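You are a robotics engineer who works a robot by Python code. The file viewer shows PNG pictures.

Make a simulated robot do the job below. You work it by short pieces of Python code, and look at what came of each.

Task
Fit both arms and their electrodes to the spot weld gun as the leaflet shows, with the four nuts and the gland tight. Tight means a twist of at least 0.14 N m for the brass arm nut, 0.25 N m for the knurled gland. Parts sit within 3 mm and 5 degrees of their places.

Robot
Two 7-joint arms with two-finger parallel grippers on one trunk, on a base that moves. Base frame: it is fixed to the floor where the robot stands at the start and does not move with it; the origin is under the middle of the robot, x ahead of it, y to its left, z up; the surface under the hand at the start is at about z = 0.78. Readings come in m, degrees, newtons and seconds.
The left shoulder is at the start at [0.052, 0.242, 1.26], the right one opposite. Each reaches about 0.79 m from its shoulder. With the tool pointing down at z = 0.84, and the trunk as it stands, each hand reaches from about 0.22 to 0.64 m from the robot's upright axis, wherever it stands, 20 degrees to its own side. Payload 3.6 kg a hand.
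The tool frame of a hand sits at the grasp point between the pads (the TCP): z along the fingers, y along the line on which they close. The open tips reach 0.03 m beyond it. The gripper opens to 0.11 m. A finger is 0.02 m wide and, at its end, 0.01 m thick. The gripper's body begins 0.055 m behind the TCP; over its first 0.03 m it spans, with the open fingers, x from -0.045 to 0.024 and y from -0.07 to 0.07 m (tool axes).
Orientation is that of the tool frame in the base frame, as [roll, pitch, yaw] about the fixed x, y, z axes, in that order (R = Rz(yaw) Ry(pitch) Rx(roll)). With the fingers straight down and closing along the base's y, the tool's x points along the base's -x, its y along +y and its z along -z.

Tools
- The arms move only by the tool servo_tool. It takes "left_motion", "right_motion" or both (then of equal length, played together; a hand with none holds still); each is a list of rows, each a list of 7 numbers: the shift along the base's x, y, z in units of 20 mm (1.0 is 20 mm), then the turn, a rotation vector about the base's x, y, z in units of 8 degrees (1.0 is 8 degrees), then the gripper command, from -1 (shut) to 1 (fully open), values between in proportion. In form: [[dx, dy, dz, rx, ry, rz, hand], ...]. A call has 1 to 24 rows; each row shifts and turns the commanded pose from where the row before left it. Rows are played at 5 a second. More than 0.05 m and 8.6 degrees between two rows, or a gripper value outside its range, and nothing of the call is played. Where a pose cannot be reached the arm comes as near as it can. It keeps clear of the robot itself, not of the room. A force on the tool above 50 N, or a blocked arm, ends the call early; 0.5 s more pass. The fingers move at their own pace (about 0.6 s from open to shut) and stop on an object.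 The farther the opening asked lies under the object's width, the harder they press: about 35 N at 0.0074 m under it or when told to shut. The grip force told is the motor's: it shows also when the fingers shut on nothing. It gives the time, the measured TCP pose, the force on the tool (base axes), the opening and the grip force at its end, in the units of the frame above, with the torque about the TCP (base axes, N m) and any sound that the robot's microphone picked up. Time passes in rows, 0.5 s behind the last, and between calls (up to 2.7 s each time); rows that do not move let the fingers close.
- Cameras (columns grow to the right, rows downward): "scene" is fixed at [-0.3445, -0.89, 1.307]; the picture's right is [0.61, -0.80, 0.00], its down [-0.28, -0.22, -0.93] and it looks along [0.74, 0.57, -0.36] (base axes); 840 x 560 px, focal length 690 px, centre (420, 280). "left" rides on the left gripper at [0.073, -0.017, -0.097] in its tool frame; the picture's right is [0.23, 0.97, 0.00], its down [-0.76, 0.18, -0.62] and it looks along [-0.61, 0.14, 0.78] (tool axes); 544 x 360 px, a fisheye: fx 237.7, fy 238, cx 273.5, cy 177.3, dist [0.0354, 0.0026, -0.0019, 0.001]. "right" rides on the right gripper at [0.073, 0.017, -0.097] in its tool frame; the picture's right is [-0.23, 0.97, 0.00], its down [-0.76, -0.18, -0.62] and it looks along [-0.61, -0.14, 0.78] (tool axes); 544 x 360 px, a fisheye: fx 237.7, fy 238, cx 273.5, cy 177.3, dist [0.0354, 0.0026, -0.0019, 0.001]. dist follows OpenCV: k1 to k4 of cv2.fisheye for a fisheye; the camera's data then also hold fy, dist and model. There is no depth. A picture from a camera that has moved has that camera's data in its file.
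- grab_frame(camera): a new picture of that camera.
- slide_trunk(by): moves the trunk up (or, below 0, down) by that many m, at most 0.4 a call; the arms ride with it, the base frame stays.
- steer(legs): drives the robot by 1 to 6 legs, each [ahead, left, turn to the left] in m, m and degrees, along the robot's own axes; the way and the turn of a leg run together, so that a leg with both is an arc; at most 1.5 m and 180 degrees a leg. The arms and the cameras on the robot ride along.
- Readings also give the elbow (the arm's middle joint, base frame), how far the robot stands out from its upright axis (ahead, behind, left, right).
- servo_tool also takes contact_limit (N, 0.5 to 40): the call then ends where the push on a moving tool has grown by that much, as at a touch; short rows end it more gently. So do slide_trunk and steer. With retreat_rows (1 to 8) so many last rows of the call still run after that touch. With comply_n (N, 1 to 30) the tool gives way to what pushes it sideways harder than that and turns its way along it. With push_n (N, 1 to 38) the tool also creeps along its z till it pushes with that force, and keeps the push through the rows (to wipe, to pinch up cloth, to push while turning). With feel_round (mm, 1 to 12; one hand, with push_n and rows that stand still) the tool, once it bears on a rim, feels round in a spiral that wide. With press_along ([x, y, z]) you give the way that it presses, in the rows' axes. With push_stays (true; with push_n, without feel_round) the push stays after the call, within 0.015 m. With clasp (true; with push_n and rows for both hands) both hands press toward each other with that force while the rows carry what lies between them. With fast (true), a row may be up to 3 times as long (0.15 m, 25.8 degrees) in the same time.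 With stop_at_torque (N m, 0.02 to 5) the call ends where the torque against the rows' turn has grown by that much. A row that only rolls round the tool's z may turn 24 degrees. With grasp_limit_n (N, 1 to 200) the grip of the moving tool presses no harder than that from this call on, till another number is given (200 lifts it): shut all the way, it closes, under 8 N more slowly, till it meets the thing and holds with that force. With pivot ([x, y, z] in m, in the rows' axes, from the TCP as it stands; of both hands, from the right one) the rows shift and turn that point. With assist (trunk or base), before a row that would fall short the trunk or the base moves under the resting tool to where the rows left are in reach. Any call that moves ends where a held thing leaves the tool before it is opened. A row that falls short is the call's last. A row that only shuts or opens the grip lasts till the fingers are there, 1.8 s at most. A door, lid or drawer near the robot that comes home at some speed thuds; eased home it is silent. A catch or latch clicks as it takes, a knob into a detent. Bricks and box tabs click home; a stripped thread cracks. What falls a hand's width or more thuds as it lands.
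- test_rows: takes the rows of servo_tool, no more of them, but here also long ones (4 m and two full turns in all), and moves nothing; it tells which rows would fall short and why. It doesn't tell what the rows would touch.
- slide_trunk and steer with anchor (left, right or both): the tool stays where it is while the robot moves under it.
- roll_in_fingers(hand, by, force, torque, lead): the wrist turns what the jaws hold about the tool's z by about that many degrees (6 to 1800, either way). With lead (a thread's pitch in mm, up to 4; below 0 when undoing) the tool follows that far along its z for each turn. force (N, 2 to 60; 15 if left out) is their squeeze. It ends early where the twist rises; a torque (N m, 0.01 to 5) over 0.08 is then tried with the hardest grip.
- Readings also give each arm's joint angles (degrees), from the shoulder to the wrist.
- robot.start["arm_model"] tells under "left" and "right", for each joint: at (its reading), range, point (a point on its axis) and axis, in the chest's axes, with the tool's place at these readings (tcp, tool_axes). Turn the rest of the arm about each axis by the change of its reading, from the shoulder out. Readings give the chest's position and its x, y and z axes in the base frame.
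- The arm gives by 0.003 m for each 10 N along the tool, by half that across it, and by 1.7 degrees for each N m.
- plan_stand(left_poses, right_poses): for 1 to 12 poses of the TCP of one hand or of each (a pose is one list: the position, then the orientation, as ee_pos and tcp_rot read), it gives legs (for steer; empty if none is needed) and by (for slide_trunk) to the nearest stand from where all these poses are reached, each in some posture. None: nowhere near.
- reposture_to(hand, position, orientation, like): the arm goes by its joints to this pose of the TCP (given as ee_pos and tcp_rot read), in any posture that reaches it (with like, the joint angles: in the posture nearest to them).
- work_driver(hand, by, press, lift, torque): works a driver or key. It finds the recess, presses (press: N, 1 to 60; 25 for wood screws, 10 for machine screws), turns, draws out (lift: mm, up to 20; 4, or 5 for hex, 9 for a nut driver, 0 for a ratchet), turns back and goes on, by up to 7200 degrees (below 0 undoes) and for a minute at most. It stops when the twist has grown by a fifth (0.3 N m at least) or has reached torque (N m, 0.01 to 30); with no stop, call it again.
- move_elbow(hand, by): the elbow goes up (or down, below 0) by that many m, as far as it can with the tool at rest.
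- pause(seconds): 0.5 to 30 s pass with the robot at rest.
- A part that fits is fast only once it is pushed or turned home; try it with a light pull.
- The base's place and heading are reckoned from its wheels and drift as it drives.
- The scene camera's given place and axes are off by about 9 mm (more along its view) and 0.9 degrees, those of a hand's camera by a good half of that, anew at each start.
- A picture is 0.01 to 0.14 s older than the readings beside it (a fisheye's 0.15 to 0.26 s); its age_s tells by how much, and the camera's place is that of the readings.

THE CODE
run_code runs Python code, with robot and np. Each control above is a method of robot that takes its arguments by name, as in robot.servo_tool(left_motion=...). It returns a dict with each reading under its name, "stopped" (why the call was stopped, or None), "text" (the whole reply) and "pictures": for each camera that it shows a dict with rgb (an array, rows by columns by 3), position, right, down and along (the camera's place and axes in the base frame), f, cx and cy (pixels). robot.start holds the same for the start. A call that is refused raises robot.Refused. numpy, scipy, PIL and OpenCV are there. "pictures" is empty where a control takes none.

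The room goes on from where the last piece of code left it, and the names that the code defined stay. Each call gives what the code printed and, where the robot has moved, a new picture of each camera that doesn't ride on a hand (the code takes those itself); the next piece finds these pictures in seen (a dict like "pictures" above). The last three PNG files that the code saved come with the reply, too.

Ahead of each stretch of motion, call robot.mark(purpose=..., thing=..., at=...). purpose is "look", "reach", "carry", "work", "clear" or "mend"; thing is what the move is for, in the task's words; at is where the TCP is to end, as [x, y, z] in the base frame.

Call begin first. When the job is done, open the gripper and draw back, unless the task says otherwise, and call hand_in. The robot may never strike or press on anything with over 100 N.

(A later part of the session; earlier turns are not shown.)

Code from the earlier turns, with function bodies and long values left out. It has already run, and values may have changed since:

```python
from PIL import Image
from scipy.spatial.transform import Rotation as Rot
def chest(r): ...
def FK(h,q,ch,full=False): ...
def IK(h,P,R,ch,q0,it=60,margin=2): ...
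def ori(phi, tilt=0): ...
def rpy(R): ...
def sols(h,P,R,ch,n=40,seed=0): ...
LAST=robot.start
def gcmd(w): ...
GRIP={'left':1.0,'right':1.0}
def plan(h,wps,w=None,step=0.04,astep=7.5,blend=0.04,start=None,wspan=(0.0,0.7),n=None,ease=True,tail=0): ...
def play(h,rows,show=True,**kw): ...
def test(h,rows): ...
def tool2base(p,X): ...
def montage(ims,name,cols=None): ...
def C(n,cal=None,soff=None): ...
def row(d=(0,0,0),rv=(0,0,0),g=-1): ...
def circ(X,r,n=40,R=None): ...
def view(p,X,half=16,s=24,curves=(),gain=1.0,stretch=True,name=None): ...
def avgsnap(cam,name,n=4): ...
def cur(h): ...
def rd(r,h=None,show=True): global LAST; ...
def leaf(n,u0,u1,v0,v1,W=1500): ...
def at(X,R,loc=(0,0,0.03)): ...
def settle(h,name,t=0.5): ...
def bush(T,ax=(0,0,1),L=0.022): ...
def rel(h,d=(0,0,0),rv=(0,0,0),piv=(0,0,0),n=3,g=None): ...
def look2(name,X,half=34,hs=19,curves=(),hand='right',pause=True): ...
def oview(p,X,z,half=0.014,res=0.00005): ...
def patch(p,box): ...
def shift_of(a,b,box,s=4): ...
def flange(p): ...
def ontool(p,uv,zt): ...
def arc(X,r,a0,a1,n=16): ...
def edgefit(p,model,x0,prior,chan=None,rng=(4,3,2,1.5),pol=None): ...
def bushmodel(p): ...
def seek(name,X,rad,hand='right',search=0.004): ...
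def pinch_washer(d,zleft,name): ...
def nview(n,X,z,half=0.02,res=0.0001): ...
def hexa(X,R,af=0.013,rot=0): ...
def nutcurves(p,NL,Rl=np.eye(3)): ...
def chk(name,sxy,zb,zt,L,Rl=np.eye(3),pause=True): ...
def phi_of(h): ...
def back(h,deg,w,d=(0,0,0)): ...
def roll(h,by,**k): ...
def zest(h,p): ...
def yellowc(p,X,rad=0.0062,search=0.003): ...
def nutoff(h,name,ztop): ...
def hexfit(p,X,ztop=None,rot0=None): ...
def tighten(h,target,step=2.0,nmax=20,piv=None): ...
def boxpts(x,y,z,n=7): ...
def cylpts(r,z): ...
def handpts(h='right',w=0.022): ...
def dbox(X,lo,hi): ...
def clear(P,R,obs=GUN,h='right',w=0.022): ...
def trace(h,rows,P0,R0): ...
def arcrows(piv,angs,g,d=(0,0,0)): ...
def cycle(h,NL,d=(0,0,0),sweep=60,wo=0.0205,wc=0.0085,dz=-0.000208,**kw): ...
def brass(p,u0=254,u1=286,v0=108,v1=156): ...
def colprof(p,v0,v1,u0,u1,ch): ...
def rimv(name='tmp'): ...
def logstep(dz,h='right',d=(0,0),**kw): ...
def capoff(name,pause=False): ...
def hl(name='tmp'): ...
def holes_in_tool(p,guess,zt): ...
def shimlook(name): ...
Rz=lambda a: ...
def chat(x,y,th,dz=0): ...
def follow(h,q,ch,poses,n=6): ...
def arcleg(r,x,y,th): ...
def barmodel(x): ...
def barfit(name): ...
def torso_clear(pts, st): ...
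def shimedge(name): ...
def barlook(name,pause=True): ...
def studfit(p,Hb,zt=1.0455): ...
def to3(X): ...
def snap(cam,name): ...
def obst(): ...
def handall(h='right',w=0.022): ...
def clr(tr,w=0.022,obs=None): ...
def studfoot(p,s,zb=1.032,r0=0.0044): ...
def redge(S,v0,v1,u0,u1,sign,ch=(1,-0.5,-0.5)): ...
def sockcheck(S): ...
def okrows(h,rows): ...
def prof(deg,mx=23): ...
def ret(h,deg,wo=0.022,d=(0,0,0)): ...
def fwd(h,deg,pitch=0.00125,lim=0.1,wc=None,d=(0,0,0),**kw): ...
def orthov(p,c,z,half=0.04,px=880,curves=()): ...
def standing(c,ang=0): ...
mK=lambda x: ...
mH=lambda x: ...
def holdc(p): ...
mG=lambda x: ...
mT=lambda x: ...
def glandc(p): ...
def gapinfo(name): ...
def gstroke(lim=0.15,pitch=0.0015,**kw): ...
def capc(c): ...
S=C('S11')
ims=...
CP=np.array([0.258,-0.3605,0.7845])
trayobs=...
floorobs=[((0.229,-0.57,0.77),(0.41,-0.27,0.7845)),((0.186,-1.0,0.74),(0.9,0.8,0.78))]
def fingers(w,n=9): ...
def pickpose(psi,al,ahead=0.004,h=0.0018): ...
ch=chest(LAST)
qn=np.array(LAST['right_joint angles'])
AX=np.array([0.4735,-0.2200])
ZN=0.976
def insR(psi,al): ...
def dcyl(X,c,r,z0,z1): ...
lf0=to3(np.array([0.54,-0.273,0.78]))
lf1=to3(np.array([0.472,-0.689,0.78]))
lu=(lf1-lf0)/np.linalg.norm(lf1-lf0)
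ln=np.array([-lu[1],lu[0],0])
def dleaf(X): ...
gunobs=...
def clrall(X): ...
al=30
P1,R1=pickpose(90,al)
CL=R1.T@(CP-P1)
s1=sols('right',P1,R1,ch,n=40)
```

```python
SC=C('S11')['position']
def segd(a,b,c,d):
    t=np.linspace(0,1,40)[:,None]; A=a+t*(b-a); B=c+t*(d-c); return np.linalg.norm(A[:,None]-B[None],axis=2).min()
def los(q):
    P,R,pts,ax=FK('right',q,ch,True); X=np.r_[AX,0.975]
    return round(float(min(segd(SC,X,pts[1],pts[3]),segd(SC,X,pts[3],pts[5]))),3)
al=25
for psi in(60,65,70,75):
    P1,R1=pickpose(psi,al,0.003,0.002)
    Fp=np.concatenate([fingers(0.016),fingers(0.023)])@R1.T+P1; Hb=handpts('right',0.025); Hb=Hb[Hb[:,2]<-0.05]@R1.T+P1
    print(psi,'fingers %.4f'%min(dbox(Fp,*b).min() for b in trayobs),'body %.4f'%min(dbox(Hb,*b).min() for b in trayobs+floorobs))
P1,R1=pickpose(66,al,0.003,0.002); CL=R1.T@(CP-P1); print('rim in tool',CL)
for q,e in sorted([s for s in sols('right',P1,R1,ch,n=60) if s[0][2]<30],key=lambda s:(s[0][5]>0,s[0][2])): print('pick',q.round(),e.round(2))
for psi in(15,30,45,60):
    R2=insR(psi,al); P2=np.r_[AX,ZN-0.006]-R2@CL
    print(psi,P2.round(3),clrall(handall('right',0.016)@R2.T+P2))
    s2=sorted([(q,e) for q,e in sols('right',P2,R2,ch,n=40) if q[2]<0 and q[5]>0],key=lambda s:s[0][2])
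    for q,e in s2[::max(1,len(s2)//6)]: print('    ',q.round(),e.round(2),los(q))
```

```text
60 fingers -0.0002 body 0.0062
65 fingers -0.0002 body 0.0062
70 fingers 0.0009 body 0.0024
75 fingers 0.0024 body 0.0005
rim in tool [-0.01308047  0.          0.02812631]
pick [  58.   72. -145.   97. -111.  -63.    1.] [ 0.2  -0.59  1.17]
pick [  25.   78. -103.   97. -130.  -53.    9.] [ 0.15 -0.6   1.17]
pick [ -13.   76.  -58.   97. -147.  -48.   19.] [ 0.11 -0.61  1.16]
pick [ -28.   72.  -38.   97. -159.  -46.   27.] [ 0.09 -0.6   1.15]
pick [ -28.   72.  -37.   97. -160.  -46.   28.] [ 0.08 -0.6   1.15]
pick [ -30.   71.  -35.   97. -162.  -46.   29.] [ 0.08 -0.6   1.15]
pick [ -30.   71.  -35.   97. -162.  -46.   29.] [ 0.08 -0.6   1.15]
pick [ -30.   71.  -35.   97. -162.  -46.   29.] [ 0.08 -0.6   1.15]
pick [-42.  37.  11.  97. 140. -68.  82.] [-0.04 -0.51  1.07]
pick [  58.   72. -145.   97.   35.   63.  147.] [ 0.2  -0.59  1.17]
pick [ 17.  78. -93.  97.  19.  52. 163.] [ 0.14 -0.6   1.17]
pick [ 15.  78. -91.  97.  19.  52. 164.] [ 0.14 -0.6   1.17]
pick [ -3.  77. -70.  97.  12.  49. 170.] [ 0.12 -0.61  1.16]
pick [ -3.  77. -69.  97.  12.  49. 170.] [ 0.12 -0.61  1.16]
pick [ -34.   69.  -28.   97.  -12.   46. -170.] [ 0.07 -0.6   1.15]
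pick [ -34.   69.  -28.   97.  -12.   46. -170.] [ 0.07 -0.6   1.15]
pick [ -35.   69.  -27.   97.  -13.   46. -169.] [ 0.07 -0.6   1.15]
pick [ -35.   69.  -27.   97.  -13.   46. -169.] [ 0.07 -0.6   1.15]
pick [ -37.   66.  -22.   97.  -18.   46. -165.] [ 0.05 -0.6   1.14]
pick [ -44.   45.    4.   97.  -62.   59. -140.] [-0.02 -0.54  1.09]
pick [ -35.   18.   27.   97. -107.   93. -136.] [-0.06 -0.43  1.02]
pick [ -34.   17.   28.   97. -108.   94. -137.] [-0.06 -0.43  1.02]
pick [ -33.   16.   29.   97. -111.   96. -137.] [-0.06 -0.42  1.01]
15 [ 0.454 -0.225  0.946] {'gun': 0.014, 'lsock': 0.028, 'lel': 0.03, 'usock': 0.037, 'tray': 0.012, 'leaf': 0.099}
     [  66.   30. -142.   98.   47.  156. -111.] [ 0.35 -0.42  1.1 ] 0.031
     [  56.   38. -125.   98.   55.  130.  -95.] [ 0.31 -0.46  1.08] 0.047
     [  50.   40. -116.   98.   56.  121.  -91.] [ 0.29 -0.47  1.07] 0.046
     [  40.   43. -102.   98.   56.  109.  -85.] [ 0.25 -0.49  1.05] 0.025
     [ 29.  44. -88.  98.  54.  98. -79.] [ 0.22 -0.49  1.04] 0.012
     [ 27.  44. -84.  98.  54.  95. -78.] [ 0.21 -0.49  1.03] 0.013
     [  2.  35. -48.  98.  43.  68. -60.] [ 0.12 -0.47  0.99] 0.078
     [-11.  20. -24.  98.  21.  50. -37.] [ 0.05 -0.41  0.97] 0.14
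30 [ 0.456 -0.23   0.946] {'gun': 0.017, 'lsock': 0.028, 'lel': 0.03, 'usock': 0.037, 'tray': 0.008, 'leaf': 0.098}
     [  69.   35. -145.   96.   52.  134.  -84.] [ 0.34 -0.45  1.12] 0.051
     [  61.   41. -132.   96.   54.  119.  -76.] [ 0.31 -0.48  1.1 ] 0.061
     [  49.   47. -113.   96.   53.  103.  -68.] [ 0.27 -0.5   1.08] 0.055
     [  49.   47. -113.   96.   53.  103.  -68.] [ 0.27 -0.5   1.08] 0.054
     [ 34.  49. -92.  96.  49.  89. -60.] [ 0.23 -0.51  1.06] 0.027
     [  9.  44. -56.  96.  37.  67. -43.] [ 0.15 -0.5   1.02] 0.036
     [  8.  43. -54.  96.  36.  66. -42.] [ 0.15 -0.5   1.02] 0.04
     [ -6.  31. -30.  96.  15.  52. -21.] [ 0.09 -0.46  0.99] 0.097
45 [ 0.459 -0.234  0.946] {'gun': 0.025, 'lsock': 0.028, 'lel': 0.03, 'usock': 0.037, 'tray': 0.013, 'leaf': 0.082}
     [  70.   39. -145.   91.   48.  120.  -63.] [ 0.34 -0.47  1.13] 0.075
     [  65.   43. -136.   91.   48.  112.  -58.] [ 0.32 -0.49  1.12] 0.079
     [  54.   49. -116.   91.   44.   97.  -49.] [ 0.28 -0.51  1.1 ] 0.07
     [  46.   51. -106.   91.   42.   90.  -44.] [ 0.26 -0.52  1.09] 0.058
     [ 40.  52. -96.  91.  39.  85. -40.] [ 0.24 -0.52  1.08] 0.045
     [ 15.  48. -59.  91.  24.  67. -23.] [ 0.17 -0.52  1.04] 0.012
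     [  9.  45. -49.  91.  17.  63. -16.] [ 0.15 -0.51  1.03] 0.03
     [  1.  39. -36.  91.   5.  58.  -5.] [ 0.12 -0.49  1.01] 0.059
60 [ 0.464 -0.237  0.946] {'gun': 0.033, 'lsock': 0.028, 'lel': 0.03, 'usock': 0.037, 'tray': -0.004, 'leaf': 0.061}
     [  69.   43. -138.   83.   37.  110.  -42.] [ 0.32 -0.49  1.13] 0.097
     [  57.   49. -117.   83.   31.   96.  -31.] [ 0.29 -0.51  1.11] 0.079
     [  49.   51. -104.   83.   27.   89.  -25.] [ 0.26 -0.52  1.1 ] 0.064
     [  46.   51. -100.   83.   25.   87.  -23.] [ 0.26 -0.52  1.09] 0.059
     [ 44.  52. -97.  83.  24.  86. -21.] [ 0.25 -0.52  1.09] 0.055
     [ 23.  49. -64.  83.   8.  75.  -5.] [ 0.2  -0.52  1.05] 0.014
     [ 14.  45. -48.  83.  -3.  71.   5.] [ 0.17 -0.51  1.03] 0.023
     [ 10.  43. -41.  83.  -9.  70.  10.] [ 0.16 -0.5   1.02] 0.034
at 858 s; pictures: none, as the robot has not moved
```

```python
al=25; PS1=68
P1,R1=pickpose(PS1,al,0.0025,0.0025); CL=R1.T@(CP-P1); print(P1,'rim in tool',CL)
Pp=P1+[-0.004,-0.01,0.062]
P0,R0=cur('right')
def jpath(q0,q1,w=0.04,n=12):
    for t in np.linspace(0,1,n+1):
        q=q0+t*(q1-q0); P,R,pts,ax=FK('right',q,ch,True); c=clrall(handall('right',w)@R.T+P)
        print('%.2f'%t,P.round(3),'z',R[:,2].round(2),'el',pts[3].round(2),'wr',pts[5].round(2),c)
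for start in (P0+[0,0,0.045],P0+[-0.05,-0.10,0.04]):
    qs,e=IK('right',start,R0,ch,qn)
    qe,e2=IK('right',Pp,R1,ch,np.array([35,76,-115,100,25,55,157.]))
    print(qs.round(),qe.round(),e,e2); jpath(qs,qe)
```

```text
[ 0.25033441 -0.37947301  0.80874163] rim in tool [-0.01332232 -0.          0.02879078]
[ 115.   43. -107.  111.  133.  -99.   65.] [  41.   89. -116.  108.   16.   51.  167.] 1.6760162672747884e-05 2.3036688156532086e-06
0.00 [ 0.474 -0.219  1.114] z [ 0. -0. -1.] el [ 0.35 -0.48  1.34] wr [ 0.47 -0.22  1.3 ] {'gun': 0.051, 'lsock': 0.216, 'lel': 0.175, 'usock': 0.014, 'tray': 0.304, 'leaf': 0.127}
0.08 [ 0.487 -0.221  1.071] z [ 0.02  0.12 -0.99] el [ 0.35 -0.5   1.31] wr [ 0.48 -0.24  1.26] {'gun': 0.006, 'lsock': 0.17, 'lel': 0.13, 'usock': -0.004, 'tray': 0.258, 'leaf': 0.1}
0.17 [ 0.498 -0.227  1.03 ] z [ 0.07  0.23 -0.97] el [ 0.34 -0.51  1.28] wr [ 0.48 -0.27  1.21] {'gun': -0.009, 'lsock': 0.126, 'lel': 0.089, 'usock': -0.007, 'tray': 0.214, 'leaf': 0.083}
0.25 [ 0.506 -0.238  0.992] z [ 0.14  0.32 -0.94] el [ 0.32 -0.53  1.26] wr [ 0.48 -0.3   1.17] {'gun': -0.001, 'lsock': 0.087, 'lel': 0.053, 'usock': -0.012, 'tray': 0.173, 'leaf': 0.059}
0.33 [ 0.507 -0.252  0.956] z [ 0.21  0.4  -0.89] el [ 0.31 -0.54  1.24] wr [ 0.47 -0.33  1.13] {'gun': -0.005, 'lsock': 0.053, 'lel': 0.032, 'usock': -0.002, 'tray': 0.136, 'leaf': 0.048}
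0.42 [ 0.502 -0.269  0.925] z [ 0.28  0.46 -0.84] el [ 0.29 -0.56  1.22] wr [ 0.45 -0.36  1.08] {'gun': 0.008, 'lsock': 0.033, 'lel': 0.036, 'usock': 0.01, 'tray': 0.103, 'leaf': 0.045}
0.50 [ 0.488 -0.288  0.898] z [ 0.35  0.51 -0.79] el [ 0.27 -0.57  1.21] wr [ 0.42 -0.38  1.05] {'gun': 0.025, 'lsock': 0.034, 'lel': 0.041, 'usock': 0.031, 'tray': 0.075, 'leaf': 0.038}
0.58 [ 0.466 -0.308  0.876] z [ 0.4   0.56 -0.73] el [ 0.24 -0.58  1.2 ] wr [ 0.39 -0.41  1.01] {'gun': 0.05, 'lsock': 0.04, 'lel': 0.052, 'usock': 0.056, 'tray': 0.053, 'leaf': 0.047}
0.67 [ 0.436 -0.327  0.861] z [ 0.43  0.61 -0.67] el [ 0.22 -0.59  1.2 ] wr [ 0.35 -0.44  0.99] {'gun': 0.079, 'lsock': 0.059, 'lel': 0.071, 'usock': 0.09, 'tray': 0.038, 'leaf': 0.067}
0.75 [ 0.397 -0.344  0.852] z [ 0.43  0.66 -0.61] el [ 0.2 -0.6  1.2] wr [ 0.31 -0.47  0.97] {'gun': 0.101, 'lsock': 0.088, 'lel': 0.1, 'usock': 0.131, 'tray': 0.028, 'leaf': 0.098}
0.83 [ 0.352 -0.361  0.85 ] z [ 0.42  0.72 -0.55] el [ 0.17 -0.61  1.2 ] wr [ 0.27 -0.5   0.95] {'gun': 0.129, 'lsock': 0.126, 'lel': 0.138, 'usock': 0.176, 'tray': 0.03, 'leaf': 0.138}
0.92 [ 0.301 -0.375  0.856] z [ 0.39  0.78 -0.49] el [ 0.15 -0.61  1.21] wr [ 0.23 -0.52  0.95] {'gun': 0.162, 'lsock': 0.171, 'lel': 0.183, 'usock': 0.224, 'tray': 0.036, 'leaf': 0.184}
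1.00 [ 0.246 -0.389  0.871] z [ 0.34  0.84 -0.42] el [ 0.14 -0.62  1.23] wr [ 0.18 -0.55  0.95] {'gun': 0.205, 'lsock': 0.221, 'lel': 0.233, 'usock': 0.261, 'tray': 0.052, 'leaf': 0.233}
[ 119.   65. -110.  126.  132. -104.   61.] [  41.   89. -116.  108.   16.   51.  167.] 1.9276233787369167e-05 2.3036688156532086e-06
0.00 [ 0.424 -0.319  1.109] z [ 0. -0. -1.] el [ 0.27 -0.56  1.31] wr [ 0.42 -0.32  1.3 ] {'gun': 0.08, 'lsock': 0.222, 'lel': 0.189, 'usock': 0.071, 'tray': 0.281, 'leaf': 0.149}
0.08 [ 0.437 -0.313  1.071] z [ 0.03  0.11 -0.99] el [ 0.27 -0.57  1.29] wr [ 0.43 -0.33  1.26] {'gun': 0.046, 'lsock': 0.183, 'lel': 0.148, 'usock': 0.048, 'tray': 0.243, 'leaf': 0.128}
0.17 [ 0.449 -0.31   1.035] z [ 0.08  0.21 -0.97] el [ 0.26 -0.58  1.28] wr [ 0.43 -0.35  1.22] {'gun': 0.038, 'lsock': 0.149, 'lel': 0.114, 'usock': 0.036, 'tray': 0.208, 'leaf': 0.114}
0.25 [ 0.459 -0.312  1.   ] z [ 0.15  0.29 -0.94] el [ 0.25 -0.58  1.26] wr [ 0.43 -0.37  1.18] {'gun': 0.041, 'lsock': 0.118, 'lel': 0.086, 'usock': 0.031, 'tray': 0.177, 'leaf': 0.096}
0.33 [ 0.465 -0.317  0.968] z [ 0.23  0.36 -0.91] el [ 0.24 -0.59  1.25] wr [ 0.42 -0.39  1.14] {'gun': 0.041, 'lsock': 0.093, 'lel': 0.067, 'usock': 0.038, 'tray': 0.148, 'leaf': 0.08}
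0.42 [ 0.464 -0.326  0.939] z [ 0.3   0.41 -0.86] el [ 0.23 -0.59  1.23] wr [ 0.41 -0.4   1.1 ] {'gun': 0.057, 'lsock': 0.078, 'lel': 0.064, 'usock': 0.054, 'tray': 0.118, 'leaf': 0.067}
0.50 [ 0.457 -0.336  0.914] z [ 0.37  0.46 -0.81] el [ 0.22 -0.6   1.22] wr [ 0.39 -0.42  1.07] {'gun': 0.074, 'lsock': 0.074, 'lel': 0.074, 'usock': 0.077, 'tray': 0.091, 'leaf': 0.062}
0.58 [ 0.441 -0.347  0.893] z [ 0.42  0.51 -0.75] el [ 0.2  -0.6   1.22] wr [ 0.36 -0.44  1.04] {'gun': 0.087, 'lsock': 0.079, 'lel': 0.088, 'usock': 0.093, 'tray': 0.07, 'leaf': 0.068}
0.67 [ 0.417 -0.357  0.876] z [ 0.45  0.57 -0.69] el [ 0.19 -0.61  1.22] wr [ 0.33 -0.46  1.01] {'gun': 0.11, 'lsock': 0.093, 'lel': 0.104, 'usock': 0.117, 'tray': 0.049, 'leaf': 0.083}
0.75 [ 0.385 -0.366  0.865] z [ 0.46  0.63 -0.63] el [ 0.17 -0.61  1.21] wr [ 0.3  -0.49  0.98] {'gun': 0.126, 'lsock': 0.113, 'lel': 0.125, 'usock': 0.15, 'tray': 0.04, 'leaf': 0.109}
0.83 [ 0.344 -0.374  0.86 ] z [ 0.44  0.7  -0.56] el [ 0.16 -0.61  1.22] wr [ 0.26 -0.51  0.97] {'gun': 0.146, 'lsock': 0.141, 'lel': 0.153, 'usock': 0.188, 'tray': 0.037, 'leaf': 0.145}
0.92 [ 0.298 -0.381  0.862] z [ 0.4   0.77 -0.5 ] el [ 0.15 -0.62  1.22] wr [ 0.22 -0.53  0.96] {'gun': 0.171, 'lsock': 0.177, 'lel': 0.189, 'usock': 0.228, 'tray': 0.042, 'leaf': 0.189}
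1.00 [ 0.246 -0.389  0.871] z [ 0.34  0.84 -0.42] el [ 0.14 -0.62  1.23] wr [ 0.18 -0.55  0.95] {'gun': 0.205, 'lsock': 0.221, 'lel': 0.233, 'usock': 0.261, 'tray': 0.052, 'leaf': 0.233}
at 858 s; pictures: none, as the robot has not moved
```

```python
def simpath(rows,P0,R0,q0,w=0.04,every=2,show=True):
    q=np.array(q0,float); tr=trace('right',rows,P0,R0); worst=1
    for k,(P,R) in enumerate(tr):
        (q2,e),=follow('right',q,ch,[(P,R)],n=3); dq=np.abs(q2-q).max(); q=q2
        c=clrall(handall('right',w)@R.T+P); m=min(c,key=c.get)
        if show and (k%every==0 or k==len(tr)-1): print(k,P.round(3),'q',q.round().astype(int),'dq %.0f e %.4f'%(dq,e),m,c[m],'el',FK('right',q,ch,True)[2][3].round(2))
    return q
Pp=P1+[0,0,0.035]
Ra=Rot.from_euler('z',0.8,degrees=True).as_matrix()@R0
GRIP['right']=gcmd(0.052)
wps=[(P0+[0,0,0.045],Ra),(np.array([0.40,-0.29,1.09]),ori(180,-15)),(np.array([0.29,-0.36,0.95]),ori(110,-48)),(Pp+[0,0,0.04],R1),(Pp,R1)]
rowsB=plan('right',wps,start=(P0,Ra),w=0.03,wspan=(0.3,0.8),blend=0.04)
GRIP['right']=-1
print(len(rowsB)); qB=simpath(rowsB,P0,Ra,qn); test('right',rowsB)
```

```text
26
0 [ 0.474 -0.219  1.069] q [ 109   43 -108  112  125  -94   64] dq 1 e 0.0000 usock -0.0 el [ 0.36 -0.48  1.31]
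2 [ 0.468 -0.225  1.106] q [ 114   45 -107  113  131  -98   65] dq 4 e 0.0000 usock 0.006 el [ 0.35 -0.49  1.33]
4 [ 0.447 -0.245  1.105] q [ 118   47 -112  115  137  -99   76] dq 6 e 0.0000 usock 0.01 el [ 0.34 -0.5   1.34]
6 [ 0.419 -0.271  1.096] q [ 120   52 -117  118  141 -100   86] dq 5 e 0.0001 usock 0.037 el [ 0.32 -0.52  1.34]
8 [ 0.394 -0.293  1.079] q [ 120   57 -121  121  143  -98   95] dq 3 e 0.0000 usock 0.058 el [ 0.3  -0.54  1.33]
10 [ 0.372 -0.308  1.055] q [ 118   65 -123  122  143  -92   98] dq 4 e 0.0001 usock 0.051 el [ 0.27 -0.57  1.31]
12 [ 0.351 -0.321  1.028] q [ 114   73 -126  123  142  -86   99] dq 4 e 0.0001 usock 0.071 el [ 0.24 -0.59  1.28]
14 [ 0.33  -0.335  1.001] q [ 110   81 -128  123  141  -80   99] dq 4 e 0.0001 gun 0.101 el [ 0.2  -0.6   1.26]
16 [ 0.309 -0.348  0.974] q [ 106   88 -132  122  142  -73   97] dq 4 e 0.0000 gun 0.129 el [ 0.17 -0.61  1.25]
18 [ 0.29  -0.359  0.947] q [ 102   93 -136  120  145  -64   91] dq 5 e 0.0000 tray 0.129 el [ 0.13 -0.62  1.24]
20 [ 0.276 -0.367  0.926] q [ 100   99 -143  118  152  -53   78] dq 7 e 0.0000 tray 0.109 el [ 0.1  -0.62  1.23]
22 [ 0.263 -0.373  0.905] q [  94  103 -145  118  162  -42   64] dq 5 e 0.0122 tray 0.089 el [ 0.07 -0.62  1.24]
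24 [ 0.254 -0.378  0.884] q [  92  110 -145  122  162  -34   64] dq 3 e 0.0430 tray 0.068 el [ 0.04 -0.62  1.24]
26 [ 0.25  -0.379  0.844] q [  87  103 -145  120  162  -27   61] dq 3 e 0.0678 tray 0.031 el [ 0.07 -0.62  1.24]
TEST 13 right hand would fall short: row 11, 12, 13 (row 11: joint 3, 5 at its end (1 is at the shoulder); short by 0.007 m and 4.0 degrees; another posture of the arm reaches the last pose; with assist the robot looks for a place from which the rows are in reach)
at 858 s; pictures: scene
```

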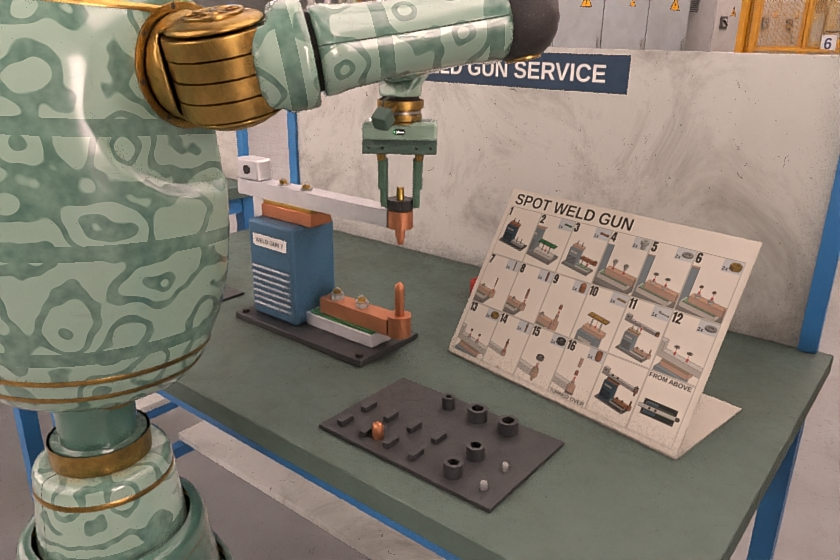

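```python
Pp=P1+[0,0,0.06]
qe,e2=IK('right',Pp,R1,ch,np.array([30,76,-108,100,22,55,160.])); print(qe.round(),e2)
def jmin(q0,q1,w=0.04,n=24):
    out=[]
    for t in np.linspace(0,1,n+1):
        q=q0+t*(q1-q0); P,R,pts,ax=FK('right',q,ch,True); c=clrall(handall('right',w)@R.T+P); out.append((min(c.values()),min(c,key=c.get),round(t,2),P.round(3)))
    return min(out,key=lambda o:o[0]),min(o[3][2] for o in out),max(o[3][0] for o in out)
for st,Rs in [((0.40,-0.32,1.10),ori(200,-10)),((0.385,-0.34,1.08),ori(200,-10)),((0.37,-0.35,1.05),ori(190,-10)),((0.36,-0.36,1.05),ori(216,0)),((0.36,-0.33,1.06),ori(180,-15))]:
    qs=follow('right',qn,ch,[(P0+[0,0,0.045],Ra),(np.array(st),Rs)])[-1][0]
    print(st,qs.round(),jmin(qs,qe))
```

```text
[  35.   88. -108.  109.   17.   49.  167.] 1.5746104230519048e-06
(0.4, -0.32, 1.1) [ 122.   61. -117.  124.  140. -107.   78.] ((0.023, 'usock', np.float64(0.21), array([ 0.431, -0.302,  1.004])), np.float64(0.855), np.float64(0.445))
(0.385, -0.34, 1.08) [ 121.   67. -118.  128.  136. -107.   77.] ((0.031, 'tray', np.float64(0.83), array([ 0.337, -0.366,  0.856])), np.float64(0.856), np.float64(0.429))
(0.37, -0.35, 1.05) [ 117.   71. -120.  130.  129. -102.   83.] ((0.031, 'tray', np.float64(0.83), array([ 0.329, -0.367,  0.856])), np.float64(0.856), np.float64(0.412))
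(0.36, -0.36, 1.05) [ 112.   80. -113.  139.  118. -101.   59.] ((0.037, 'tray', np.float64(0.83), array([ 0.326, -0.368,  0.864])), np.float64(0.863), np.float64(0.404))
(0.36, -0.33, 1.06) [ 120.   67. -123.  129.  137. -101.   93.] ((0.031, 'tray', np.float64(0.83), array([ 0.332, -0.364,  0.856])), np.float64(0.856), np.float64(0.413))
at 858 s; pictures: none, as the robot has not moved
```

```python
P0,R0=cur('right')
pre=[row((0,0,0),(0,0,0.8),gcmd(0.053)),row(g=gcmd(0.053))]
Ra=Rot.from_euler('z',0.8,degrees=True).as_matrix()@R0
GRIP['right']=gcmd(0.053)
rows=plan('right',[(P0+[0,0,0.055],Ra),(np.array([0.38,-0.345,1.085]),ori(200,-10))],start=(P0,Ra),w=0.03,wspan=(0.5,1),blend=0.02)
GRIP['right']=-1
simpath(rows,P0,Ra,qn,w=0.053,every=1)
Pp=P1+[0,0,0.066]
qe,e2=IK('right',Pp,R1,ch,np.array([46,84,-125,106,24,55,159.])); print(qe.round(),e2)
if okrows('right',pre+rows):
    robot.mark(purpose='clear',thing='knurled gland',at=[0.38,-0.345,1.085])
    r=play('right',pre+rows)
    print(jmin(np.array(r['right_joint angles']),qe,w=0.03))
```

```text
0 [ 0.474 -0.219  1.069] q [ 109   43 -108  112  125  -94   64] dq 1 e 0.0000 gun 0.006 el [ 0.36 -0.48  1.31]
1 [ 0.474 -0.219  1.081] q [ 111   43 -108  112  127  -96   64] dq 2 e 0.0000 usock 0.006 el [ 0.36 -0.48  1.32]
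2 [ 0.474 -0.219  1.104] q [ 114   43 -107  112  131  -98   64] dq 4 e 0.0001 usock 0.008 el [ 0.35 -0.48  1.33]
3 [ 0.46  -0.238  1.118] q [ 117   46 -108  114  135 -100   67] dq 4 e 0.0000 usock 0.018 el [ 0.34 -0.49  1.34]
4 [ 0.44  -0.265  1.11 ] q [ 118   51 -111  119  136 -101   70] dq 5 e 0.0000 usock 0.025 el [ 0.32 -0.52  1.34]
5 [ 0.421 -0.291  1.102] q [ 119   57 -113  122  136 -103   72] dq 5 e 0.0000 usock 0.052 el [ 0.3  -0.54  1.33]
6 [ 0.401 -0.317  1.094] q [ 121   62 -115  126  137 -105   75] dq 5 e 0.0000 usock 0.081 el [ 0.28 -0.56  1.32]
7 [ 0.387 -0.336  1.088] q [ 121   66 -117  128  137 -107   76] dq 4 e 0.0000 usock 0.095 el [ 0.27 -0.57  1.32]
8 [ 0.38  -0.345  1.085] q [ 122   68 -118  129  137 -108   77] dq 2 e 0.0000 usock 0.101 el [ 0.26 -0.58  1.31]
[  51.   89. -124.  110.   17.   48.  168.] 7.246511274701148e-05
TEST 10 every row is in reach
t=860.9 right P [ 0.3799 -0.3449  1.0852] rpy [-179.7, -10.1, -161.0] F [-0.6, 0.3, 0.5] T [0.01, -0.01, -0.01] w 0.0302 gf 0.0 q [122, 68, -118, 129, 137, -108, 78] el [ 0.26 -0.58  1.31]
  | right joints allow a turn about the tool's z of: [100.0, -290.0]
((0.041, 'tray', np.float64(0.83), array([ 0.338, -0.369,  0.863])), np.float64(0.863), np.float64(0.428))
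at 861 s; pictures: scene
```

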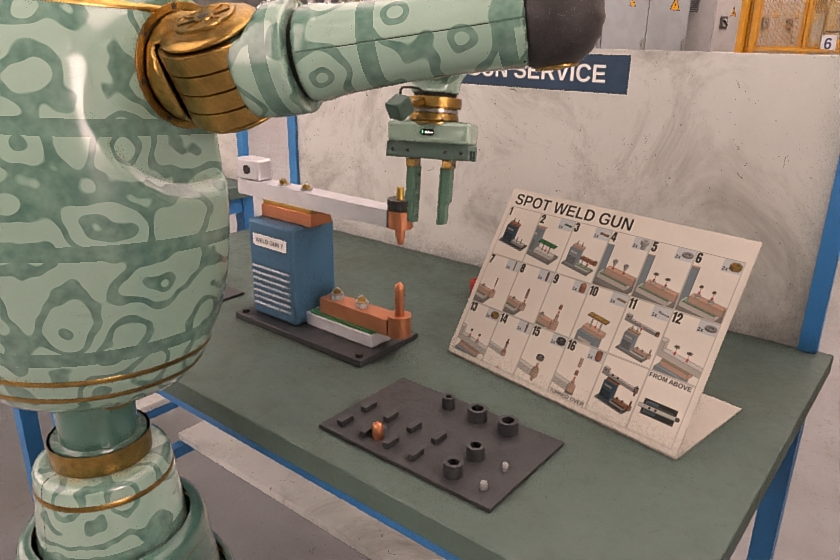

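```python
Rp=R1@Rot.from_euler('z',-12,degrees=True).as_matrix(); Pp=P1+[0,0,0.064]
qe,e2=IK('right',Pp,Rp,ch,np.array([40,86,-113,109,18,50,155.])); print(qe.round(),e2)
qnow=np.array(LAST['right_joint angles']); m=jmin(qnow,qe,w=0.03); print(m)
print(follow('right',qe,ch,[(P1+[0,0,0.03],R1),(P1,R1)]))
if m[0][0]>0.025:
    robot.mark(purpose='reach',thing='upper electrode cap',at=[float(x) for x in P1])
    try:
        r=robot.reposture_to(hand='right',position=[float(x) for x in Pp],orientation=[float(x) for x in rpy(Rp)],like=[float(x) for x in qe]); rd(r,'right')
        avgsnap('right','C1'); p=C('C1')
        Image.fromarray(p['rgb']).resize((1088,720),Image.LANCZOS).save('b.png')
        view(p,CP+[0,0,0.01],half=40,s=11,curves=capc(CP),name='a.png')
    except robot.Refused as e: print('refused',e)
```

```text
[  40.   89. -113.  110.   17.   48.  156.] 1.9055664405652366e-06
((0.036, 'tray', np.float64(0.88), array([ 0.318, -0.37 ,  0.861])), np.float64(0.86), np.float64(0.427))
[(array([  38.34458611,   82.51659019, -114.97292224,  102.70533244,   20.41101311,   51.78603369,  162.6877511 ]), np.float64(7.255243053339769e-05)), (array([  35.90649315,   76.85226621, -115.11584707,   95.94659867,   22.39926775,   55.14265547,  159.66883354]), np.float64(5.824326818707072e-05))]
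t=864.4 right P [ 0.249  -0.3799  0.8725] rpy [156.2, -62.6, 94.5] F [0.1, -0.3, 0.8] T [-0.01, 0.0, 0.0] w 0.0302 gf 0.0 q [41, 89, -114, 110, 17, 49, 155] el [ 0.14 -0.62  1.23]
at 864 s; pictures: scene, b.png, a.png
```

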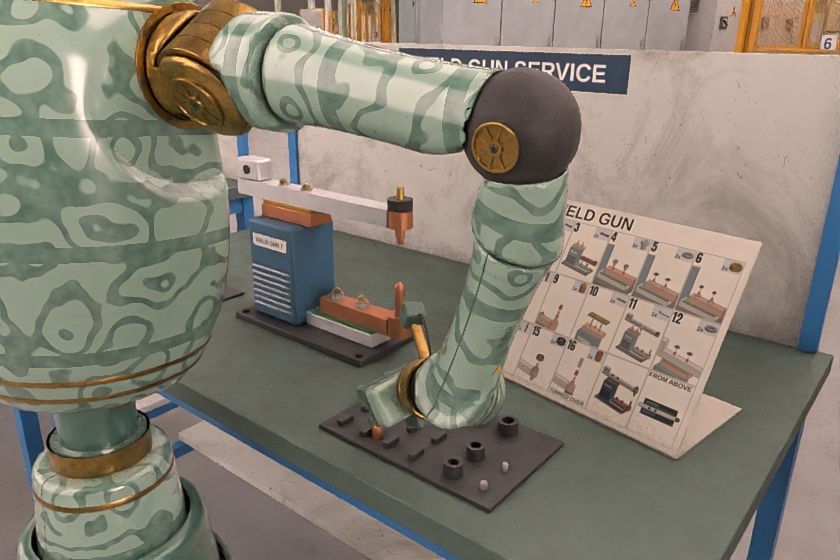

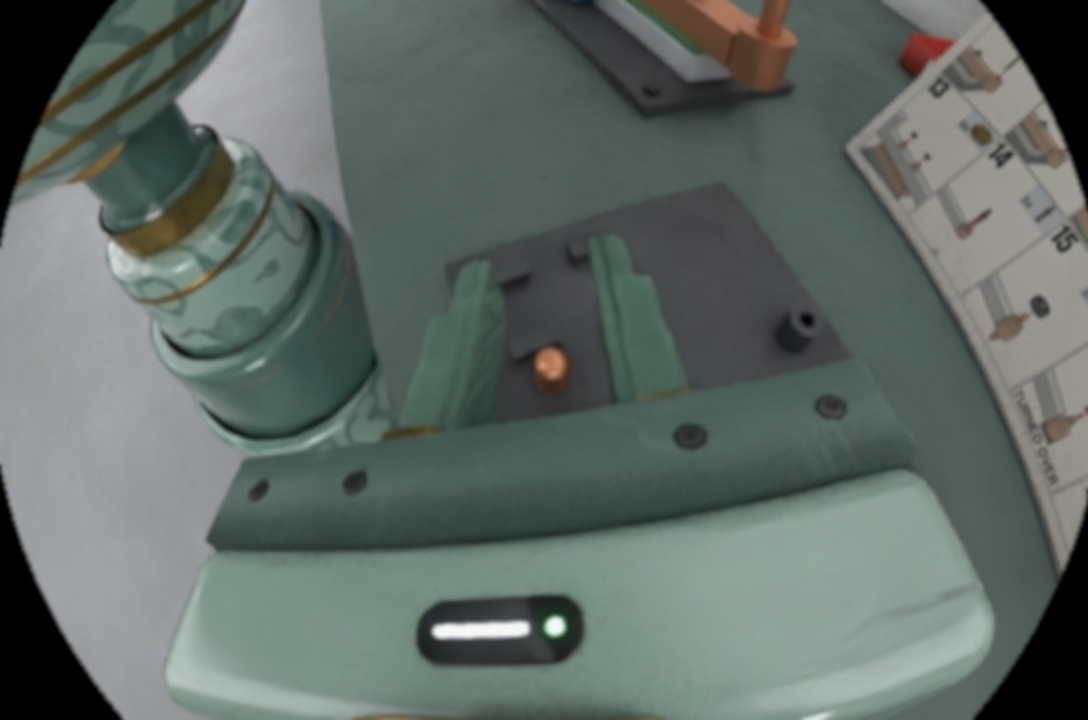

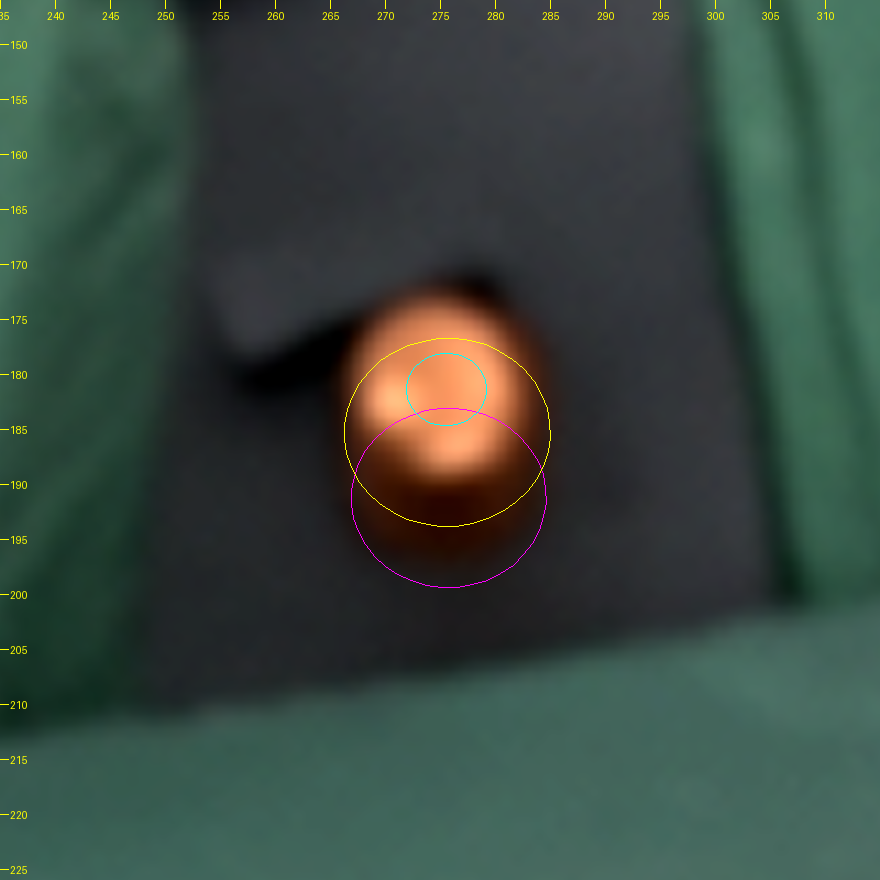

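```python
def sideR(psi,pitch,roll):
    # tool z at azimuth psi, 'pitch' deg above horizontal; roll 0 = camera up
    R=ori(psi,-(90+pitch)); return R@Rot.from_euler('z',roll,degrees=True).as_matrix()
print(np.abs(sideR(PS1,-25,0)-R1).max(), np.abs(sideR(45,25,-180)-insR(45,25)).max())
PS2=42; R2=sideR(PS2,25,-180); u2v=np.array([np.cos(np.radians(PS2)),np.sin(np.radians(PS2)),0])
P2=np.r_[AX,ZN-0.008]-R2@CL
def flipwps(Pa):
    return [(Pa+[0,0,0.05],sideR(PS1,-25,0)),(np.array([0.31,-0.36,0.915]),sideR(60,-10,-55)),(np.array([0.36,-0.32,0.945]),sideR(52,8,-125)),(P2-u2v*0.06+[0,0,0.0],R2),(P2,R2)]
P0,R0=cur('right'); qnow=np.array(LAST['right_joint angles'])
rowsD=plan('right',[(P1+[0,0,0.03],R1),(P1,R1)],start=(P0,R0),n=3)
rowsF=plan('right',flipwps(P1),start=(P1,R1),blend=0.03)
q1=simpath(rowsD,P0,R0,qnow,w=0.024,every=3); print(len(rowsF)); q2=simpath(rowsF,P1,R1,q1,w=0.016); print(los(q2))
def squeeze(rows,k):
    out=[]
    for i in range(0,len(rows),k):
        a=rows[i:i+k]; Rr=Rot.identity()
        for b in a: Rr=Rot.from_rotvec(np.radians(np.array(b[3:6])*8))*Rr
        out.append([sum(b[j] for b in a) for j in range(3)]+[float(x) for x in np.degrees(Rr.as_rotvec())/8]+[a[-1][6]])
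    return out
test('right',rowsD+squeeze(rowsF,2)+[row((0,0,0.02),g=-1)]);
```

```text
0.0 2.7755575615628914e-16
0 [ 0.249 -0.38   0.872] q [  41   89 -114  109   17   49  155] dq 0 e 0.0000 tray 0.056 el [ 0.14 -0.62  1.23]
3 [ 0.25  -0.379  0.809] q [  37   77 -116   96   23   55  159] dq 6 e 0.0000 tray 0.002 el [ 0.17 -0.6   1.17]
30
0 [ 0.25  -0.379  0.809] q [  37   77 -116   96   23   55  159] dq 0 e 0.0000 tray 0.002 el [ 0.17 -0.6   1.17]
2 [ 0.252 -0.379  0.85 ] q [  40   85 -116  105   20   50  164] dq 6 e 0.0000 tray 0.037 el [ 0.15 -0.61  1.21]
4 [ 0.265 -0.375  0.872] q [  40   87 -114  108   22   51  150] dq 9 e 0.0001 tray 0.057 el [ 0.14 -0.62  1.22]
6 [ 0.281 -0.37   0.887] q [  40   87 -113  109   25   54  133] dq 8 e 0.0001 tray 0.066 el [ 0.14 -0.62  1.22]
8 [ 0.297 -0.364  0.902] q [  40   86 -111  110   25   58  118] dq 7 e 0.0001 tray 0.068 el [ 0.15 -0.62  1.22]
10 [ 0.312 -0.356  0.915] q [  40   85 -109  109   26   61  103] dq 8 e 0.0001 tray 0.07 el [ 0.15 -0.61  1.21]
12 [ 0.322 -0.35   0.922] q [  39   84 -108  110   30   63   84] dq 9 e 0.0001 tray 0.073 el [ 0.15 -0.61  1.21]
14 [ 0.333 -0.342  0.929] q [  38   82 -106  111   33   66   66] dq 9 e 0.0001 tray 0.077 el [ 0.16 -0.61  1.2 ]
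16 [ 0.343 -0.334  0.935] q [  36   80 -104  110   34   70   49] dq 8 e 0.0001 tray 0.077 el [ 0.16 -0.61  1.19]
18 [ 0.353 -0.325  0.939] q [  35   77 -102  108   33   73   33] dq 8 e 0.0001 tray 0.068 el [ 0.17 -0.6   1.17]
20 [ 0.365 -0.316  0.943] q [ 33  74 -99 107  33  76  17] dq 8 e 0.0001 tray 0.055 el [ 0.18 -0.6   1.16]
22 [ 0.377 -0.305  0.944] q [ 31  71 -95 106  36  78   0] dq 9 e 0.0001 tray 0.042 el [ 0.18 -0.59  1.14]
24 [ 0.391 -0.294  0.944] q [ 28  67 -91 103  36  81 -17] dq 8 e 0.0001 tray 0.028 el [ 0.18 -0.58  1.12]
26 [ 0.404 -0.283  0.944] q [ 26  62 -87 100  35  84 -32] dq 7 e 0.0001 tray 0.018 el [ 0.19 -0.56  1.1 ]
28 [ 0.427 -0.262  0.944] q [ 26  56 -84  95  34  84 -41] dq 3 e 0.0001 tray 0.007 el [ 0.2  -0.54  1.08]
30 [ 0.458 -0.234  0.944] q [ 30  51 -83  92  38  79 -39] dq 2 e 0.0000 tray 0.008 el [ 0.22 -0.52  1.06]
0.024
TEST 19 every row is in reach
at 864 s; pictures: scene
```

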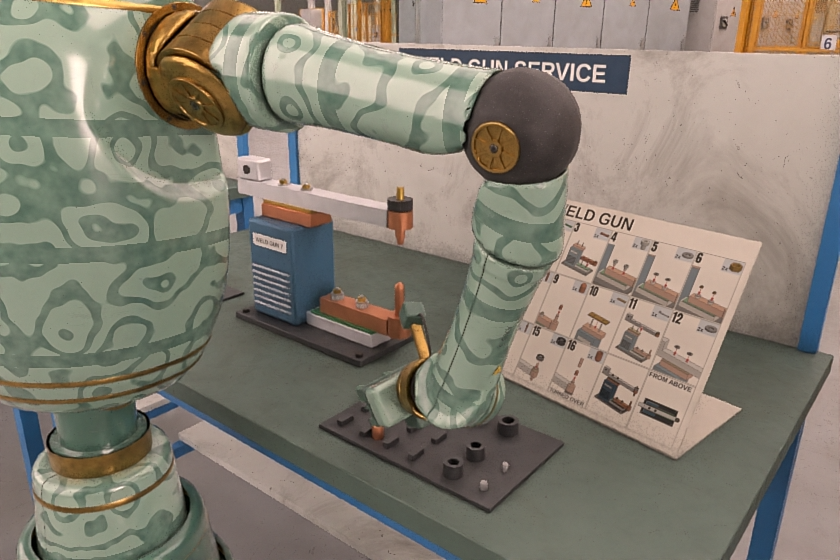

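```python
u1v=np.array([np.cos(np.radians(PS1)),np.sin(np.radians(PS1)),0])
P0,R0=cur('right')
rows=plan('right',[(P1+u1v*0.001+[0,0,0.021],R1)],start=(P0,R0),w=0.025,n=4)
r=play('right',rows)
p=settle('right','C2')
def tipc(p,w=0.025):
    return [tool2base(p,np.array([[0.0086,s*w/2,0.01],[0.0086,s*w/2,0.03],[-0.0114,s*w/2,0.03],[-0.0114,s*w/2,0.01]])) for s in(-1,1)]
try: cv=capc(CP)+tipc(p)
except Exception as e:
    tipc=lambda p,w=0.025:[np.array([tool2base(p,np.array(a)) for a in [[0.0086,s*w/2,0.01],[0.0086,s*w/2,0.03],[-0.0114,s*w/2,0.03],[-0.0114,s*w/2,0.01]]]) for s in(-1,1)]; cv=capc(CP)+tipc(p)
look2('C2',CP+[0,0,0.015],half=40,hs=30,curves=cv,pause=False)
```

```text
t=865.9 right P [ 0.2528 -0.3775  0.8309] rpy [179.4, -65.1, 68.5] F [-0.8, -0.7, 0.5] T [0.01, 0.0, 0.01] w 0.0252 gf 0.0 q [38, 81, -115, 101, 21, 52, 162] el [ 0.16 -0.61  1.19]
  | right joints allow a turn about the tool's z of: [10.0, -340.0]
cam tcp [ 0.2516 -0.3786  0.829 ] [179.61 -65.23  68.59] read [0.2529, -0.3775, 0.831] F [-0.2, 0.0, 0.0] T [-0.04, -0.01, 0.01] w 0.0252
at 866 s; pictures: scene, a.png
```

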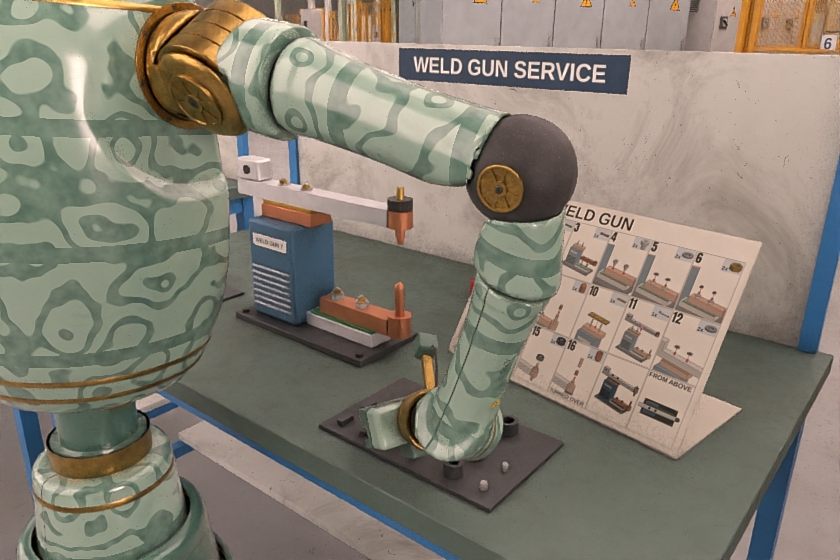

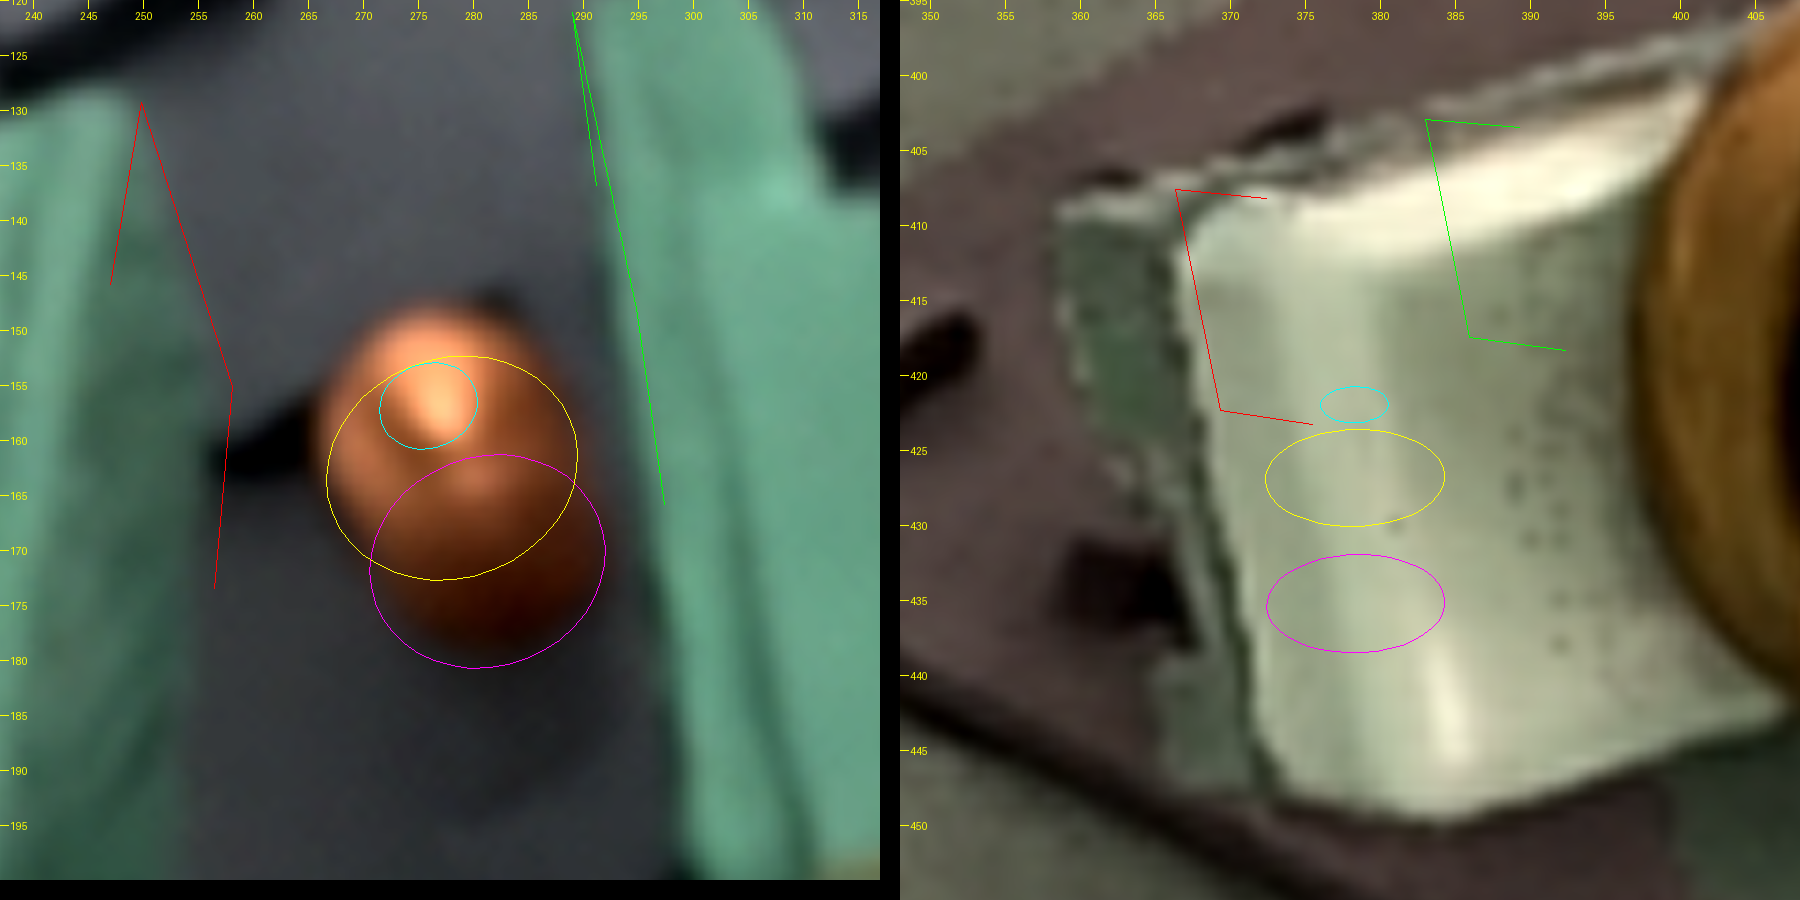

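```python
g=gcmd(0.0235); d=u1v*0.001-np.array([0.927,-0.3746,0])*0.0005
rows=[row((d[0],d[1],-0.005),g=g),row((0,0,-0.006),g=g),row((0,0,-0.005),g=g),row((0,0,-0.003),g=g),row((0,0,-0.002),g=g)]
r=play('right',rows,contact_limit=4)
p=settle('right','C3'); CP2=CP+u1v*0.0016
look2('C3',CP+[0,0,0.012],half=40,hs=40,curves=capc(CP2)+tipc(p,0.0235),pause=False)
```

```text
t=868.2 right P [ 0.2517 -0.376   0.8102] rpy [179.4, -65.2, 68.7] F [0.0, -0.8, 1.3] T [0.04, 0.04, -0.01] w 0.0234 gf 0.1 q [36, 77, -115, 97, 22, 54, 160] el [ 0.17 -0.6   1.17]
  | right joints allow a turn about the tool's z of: [20.0, -360.0]
  | stopped in row 5 (right hand): the force on the tool changed by as much as was asked; the commanded pose now lies on the row's line, as far along as the tool got
cam tcp [ 0.2508 -0.3779  0.8085] [179.74 -65.09  68.36] read [0.2517, -0.376, 0.8102] F [0.2, 0.3, 0.7] T [0.0, 0.01, 0.0] w 0.0234
at 869 s; pictures: scene, a.png
```

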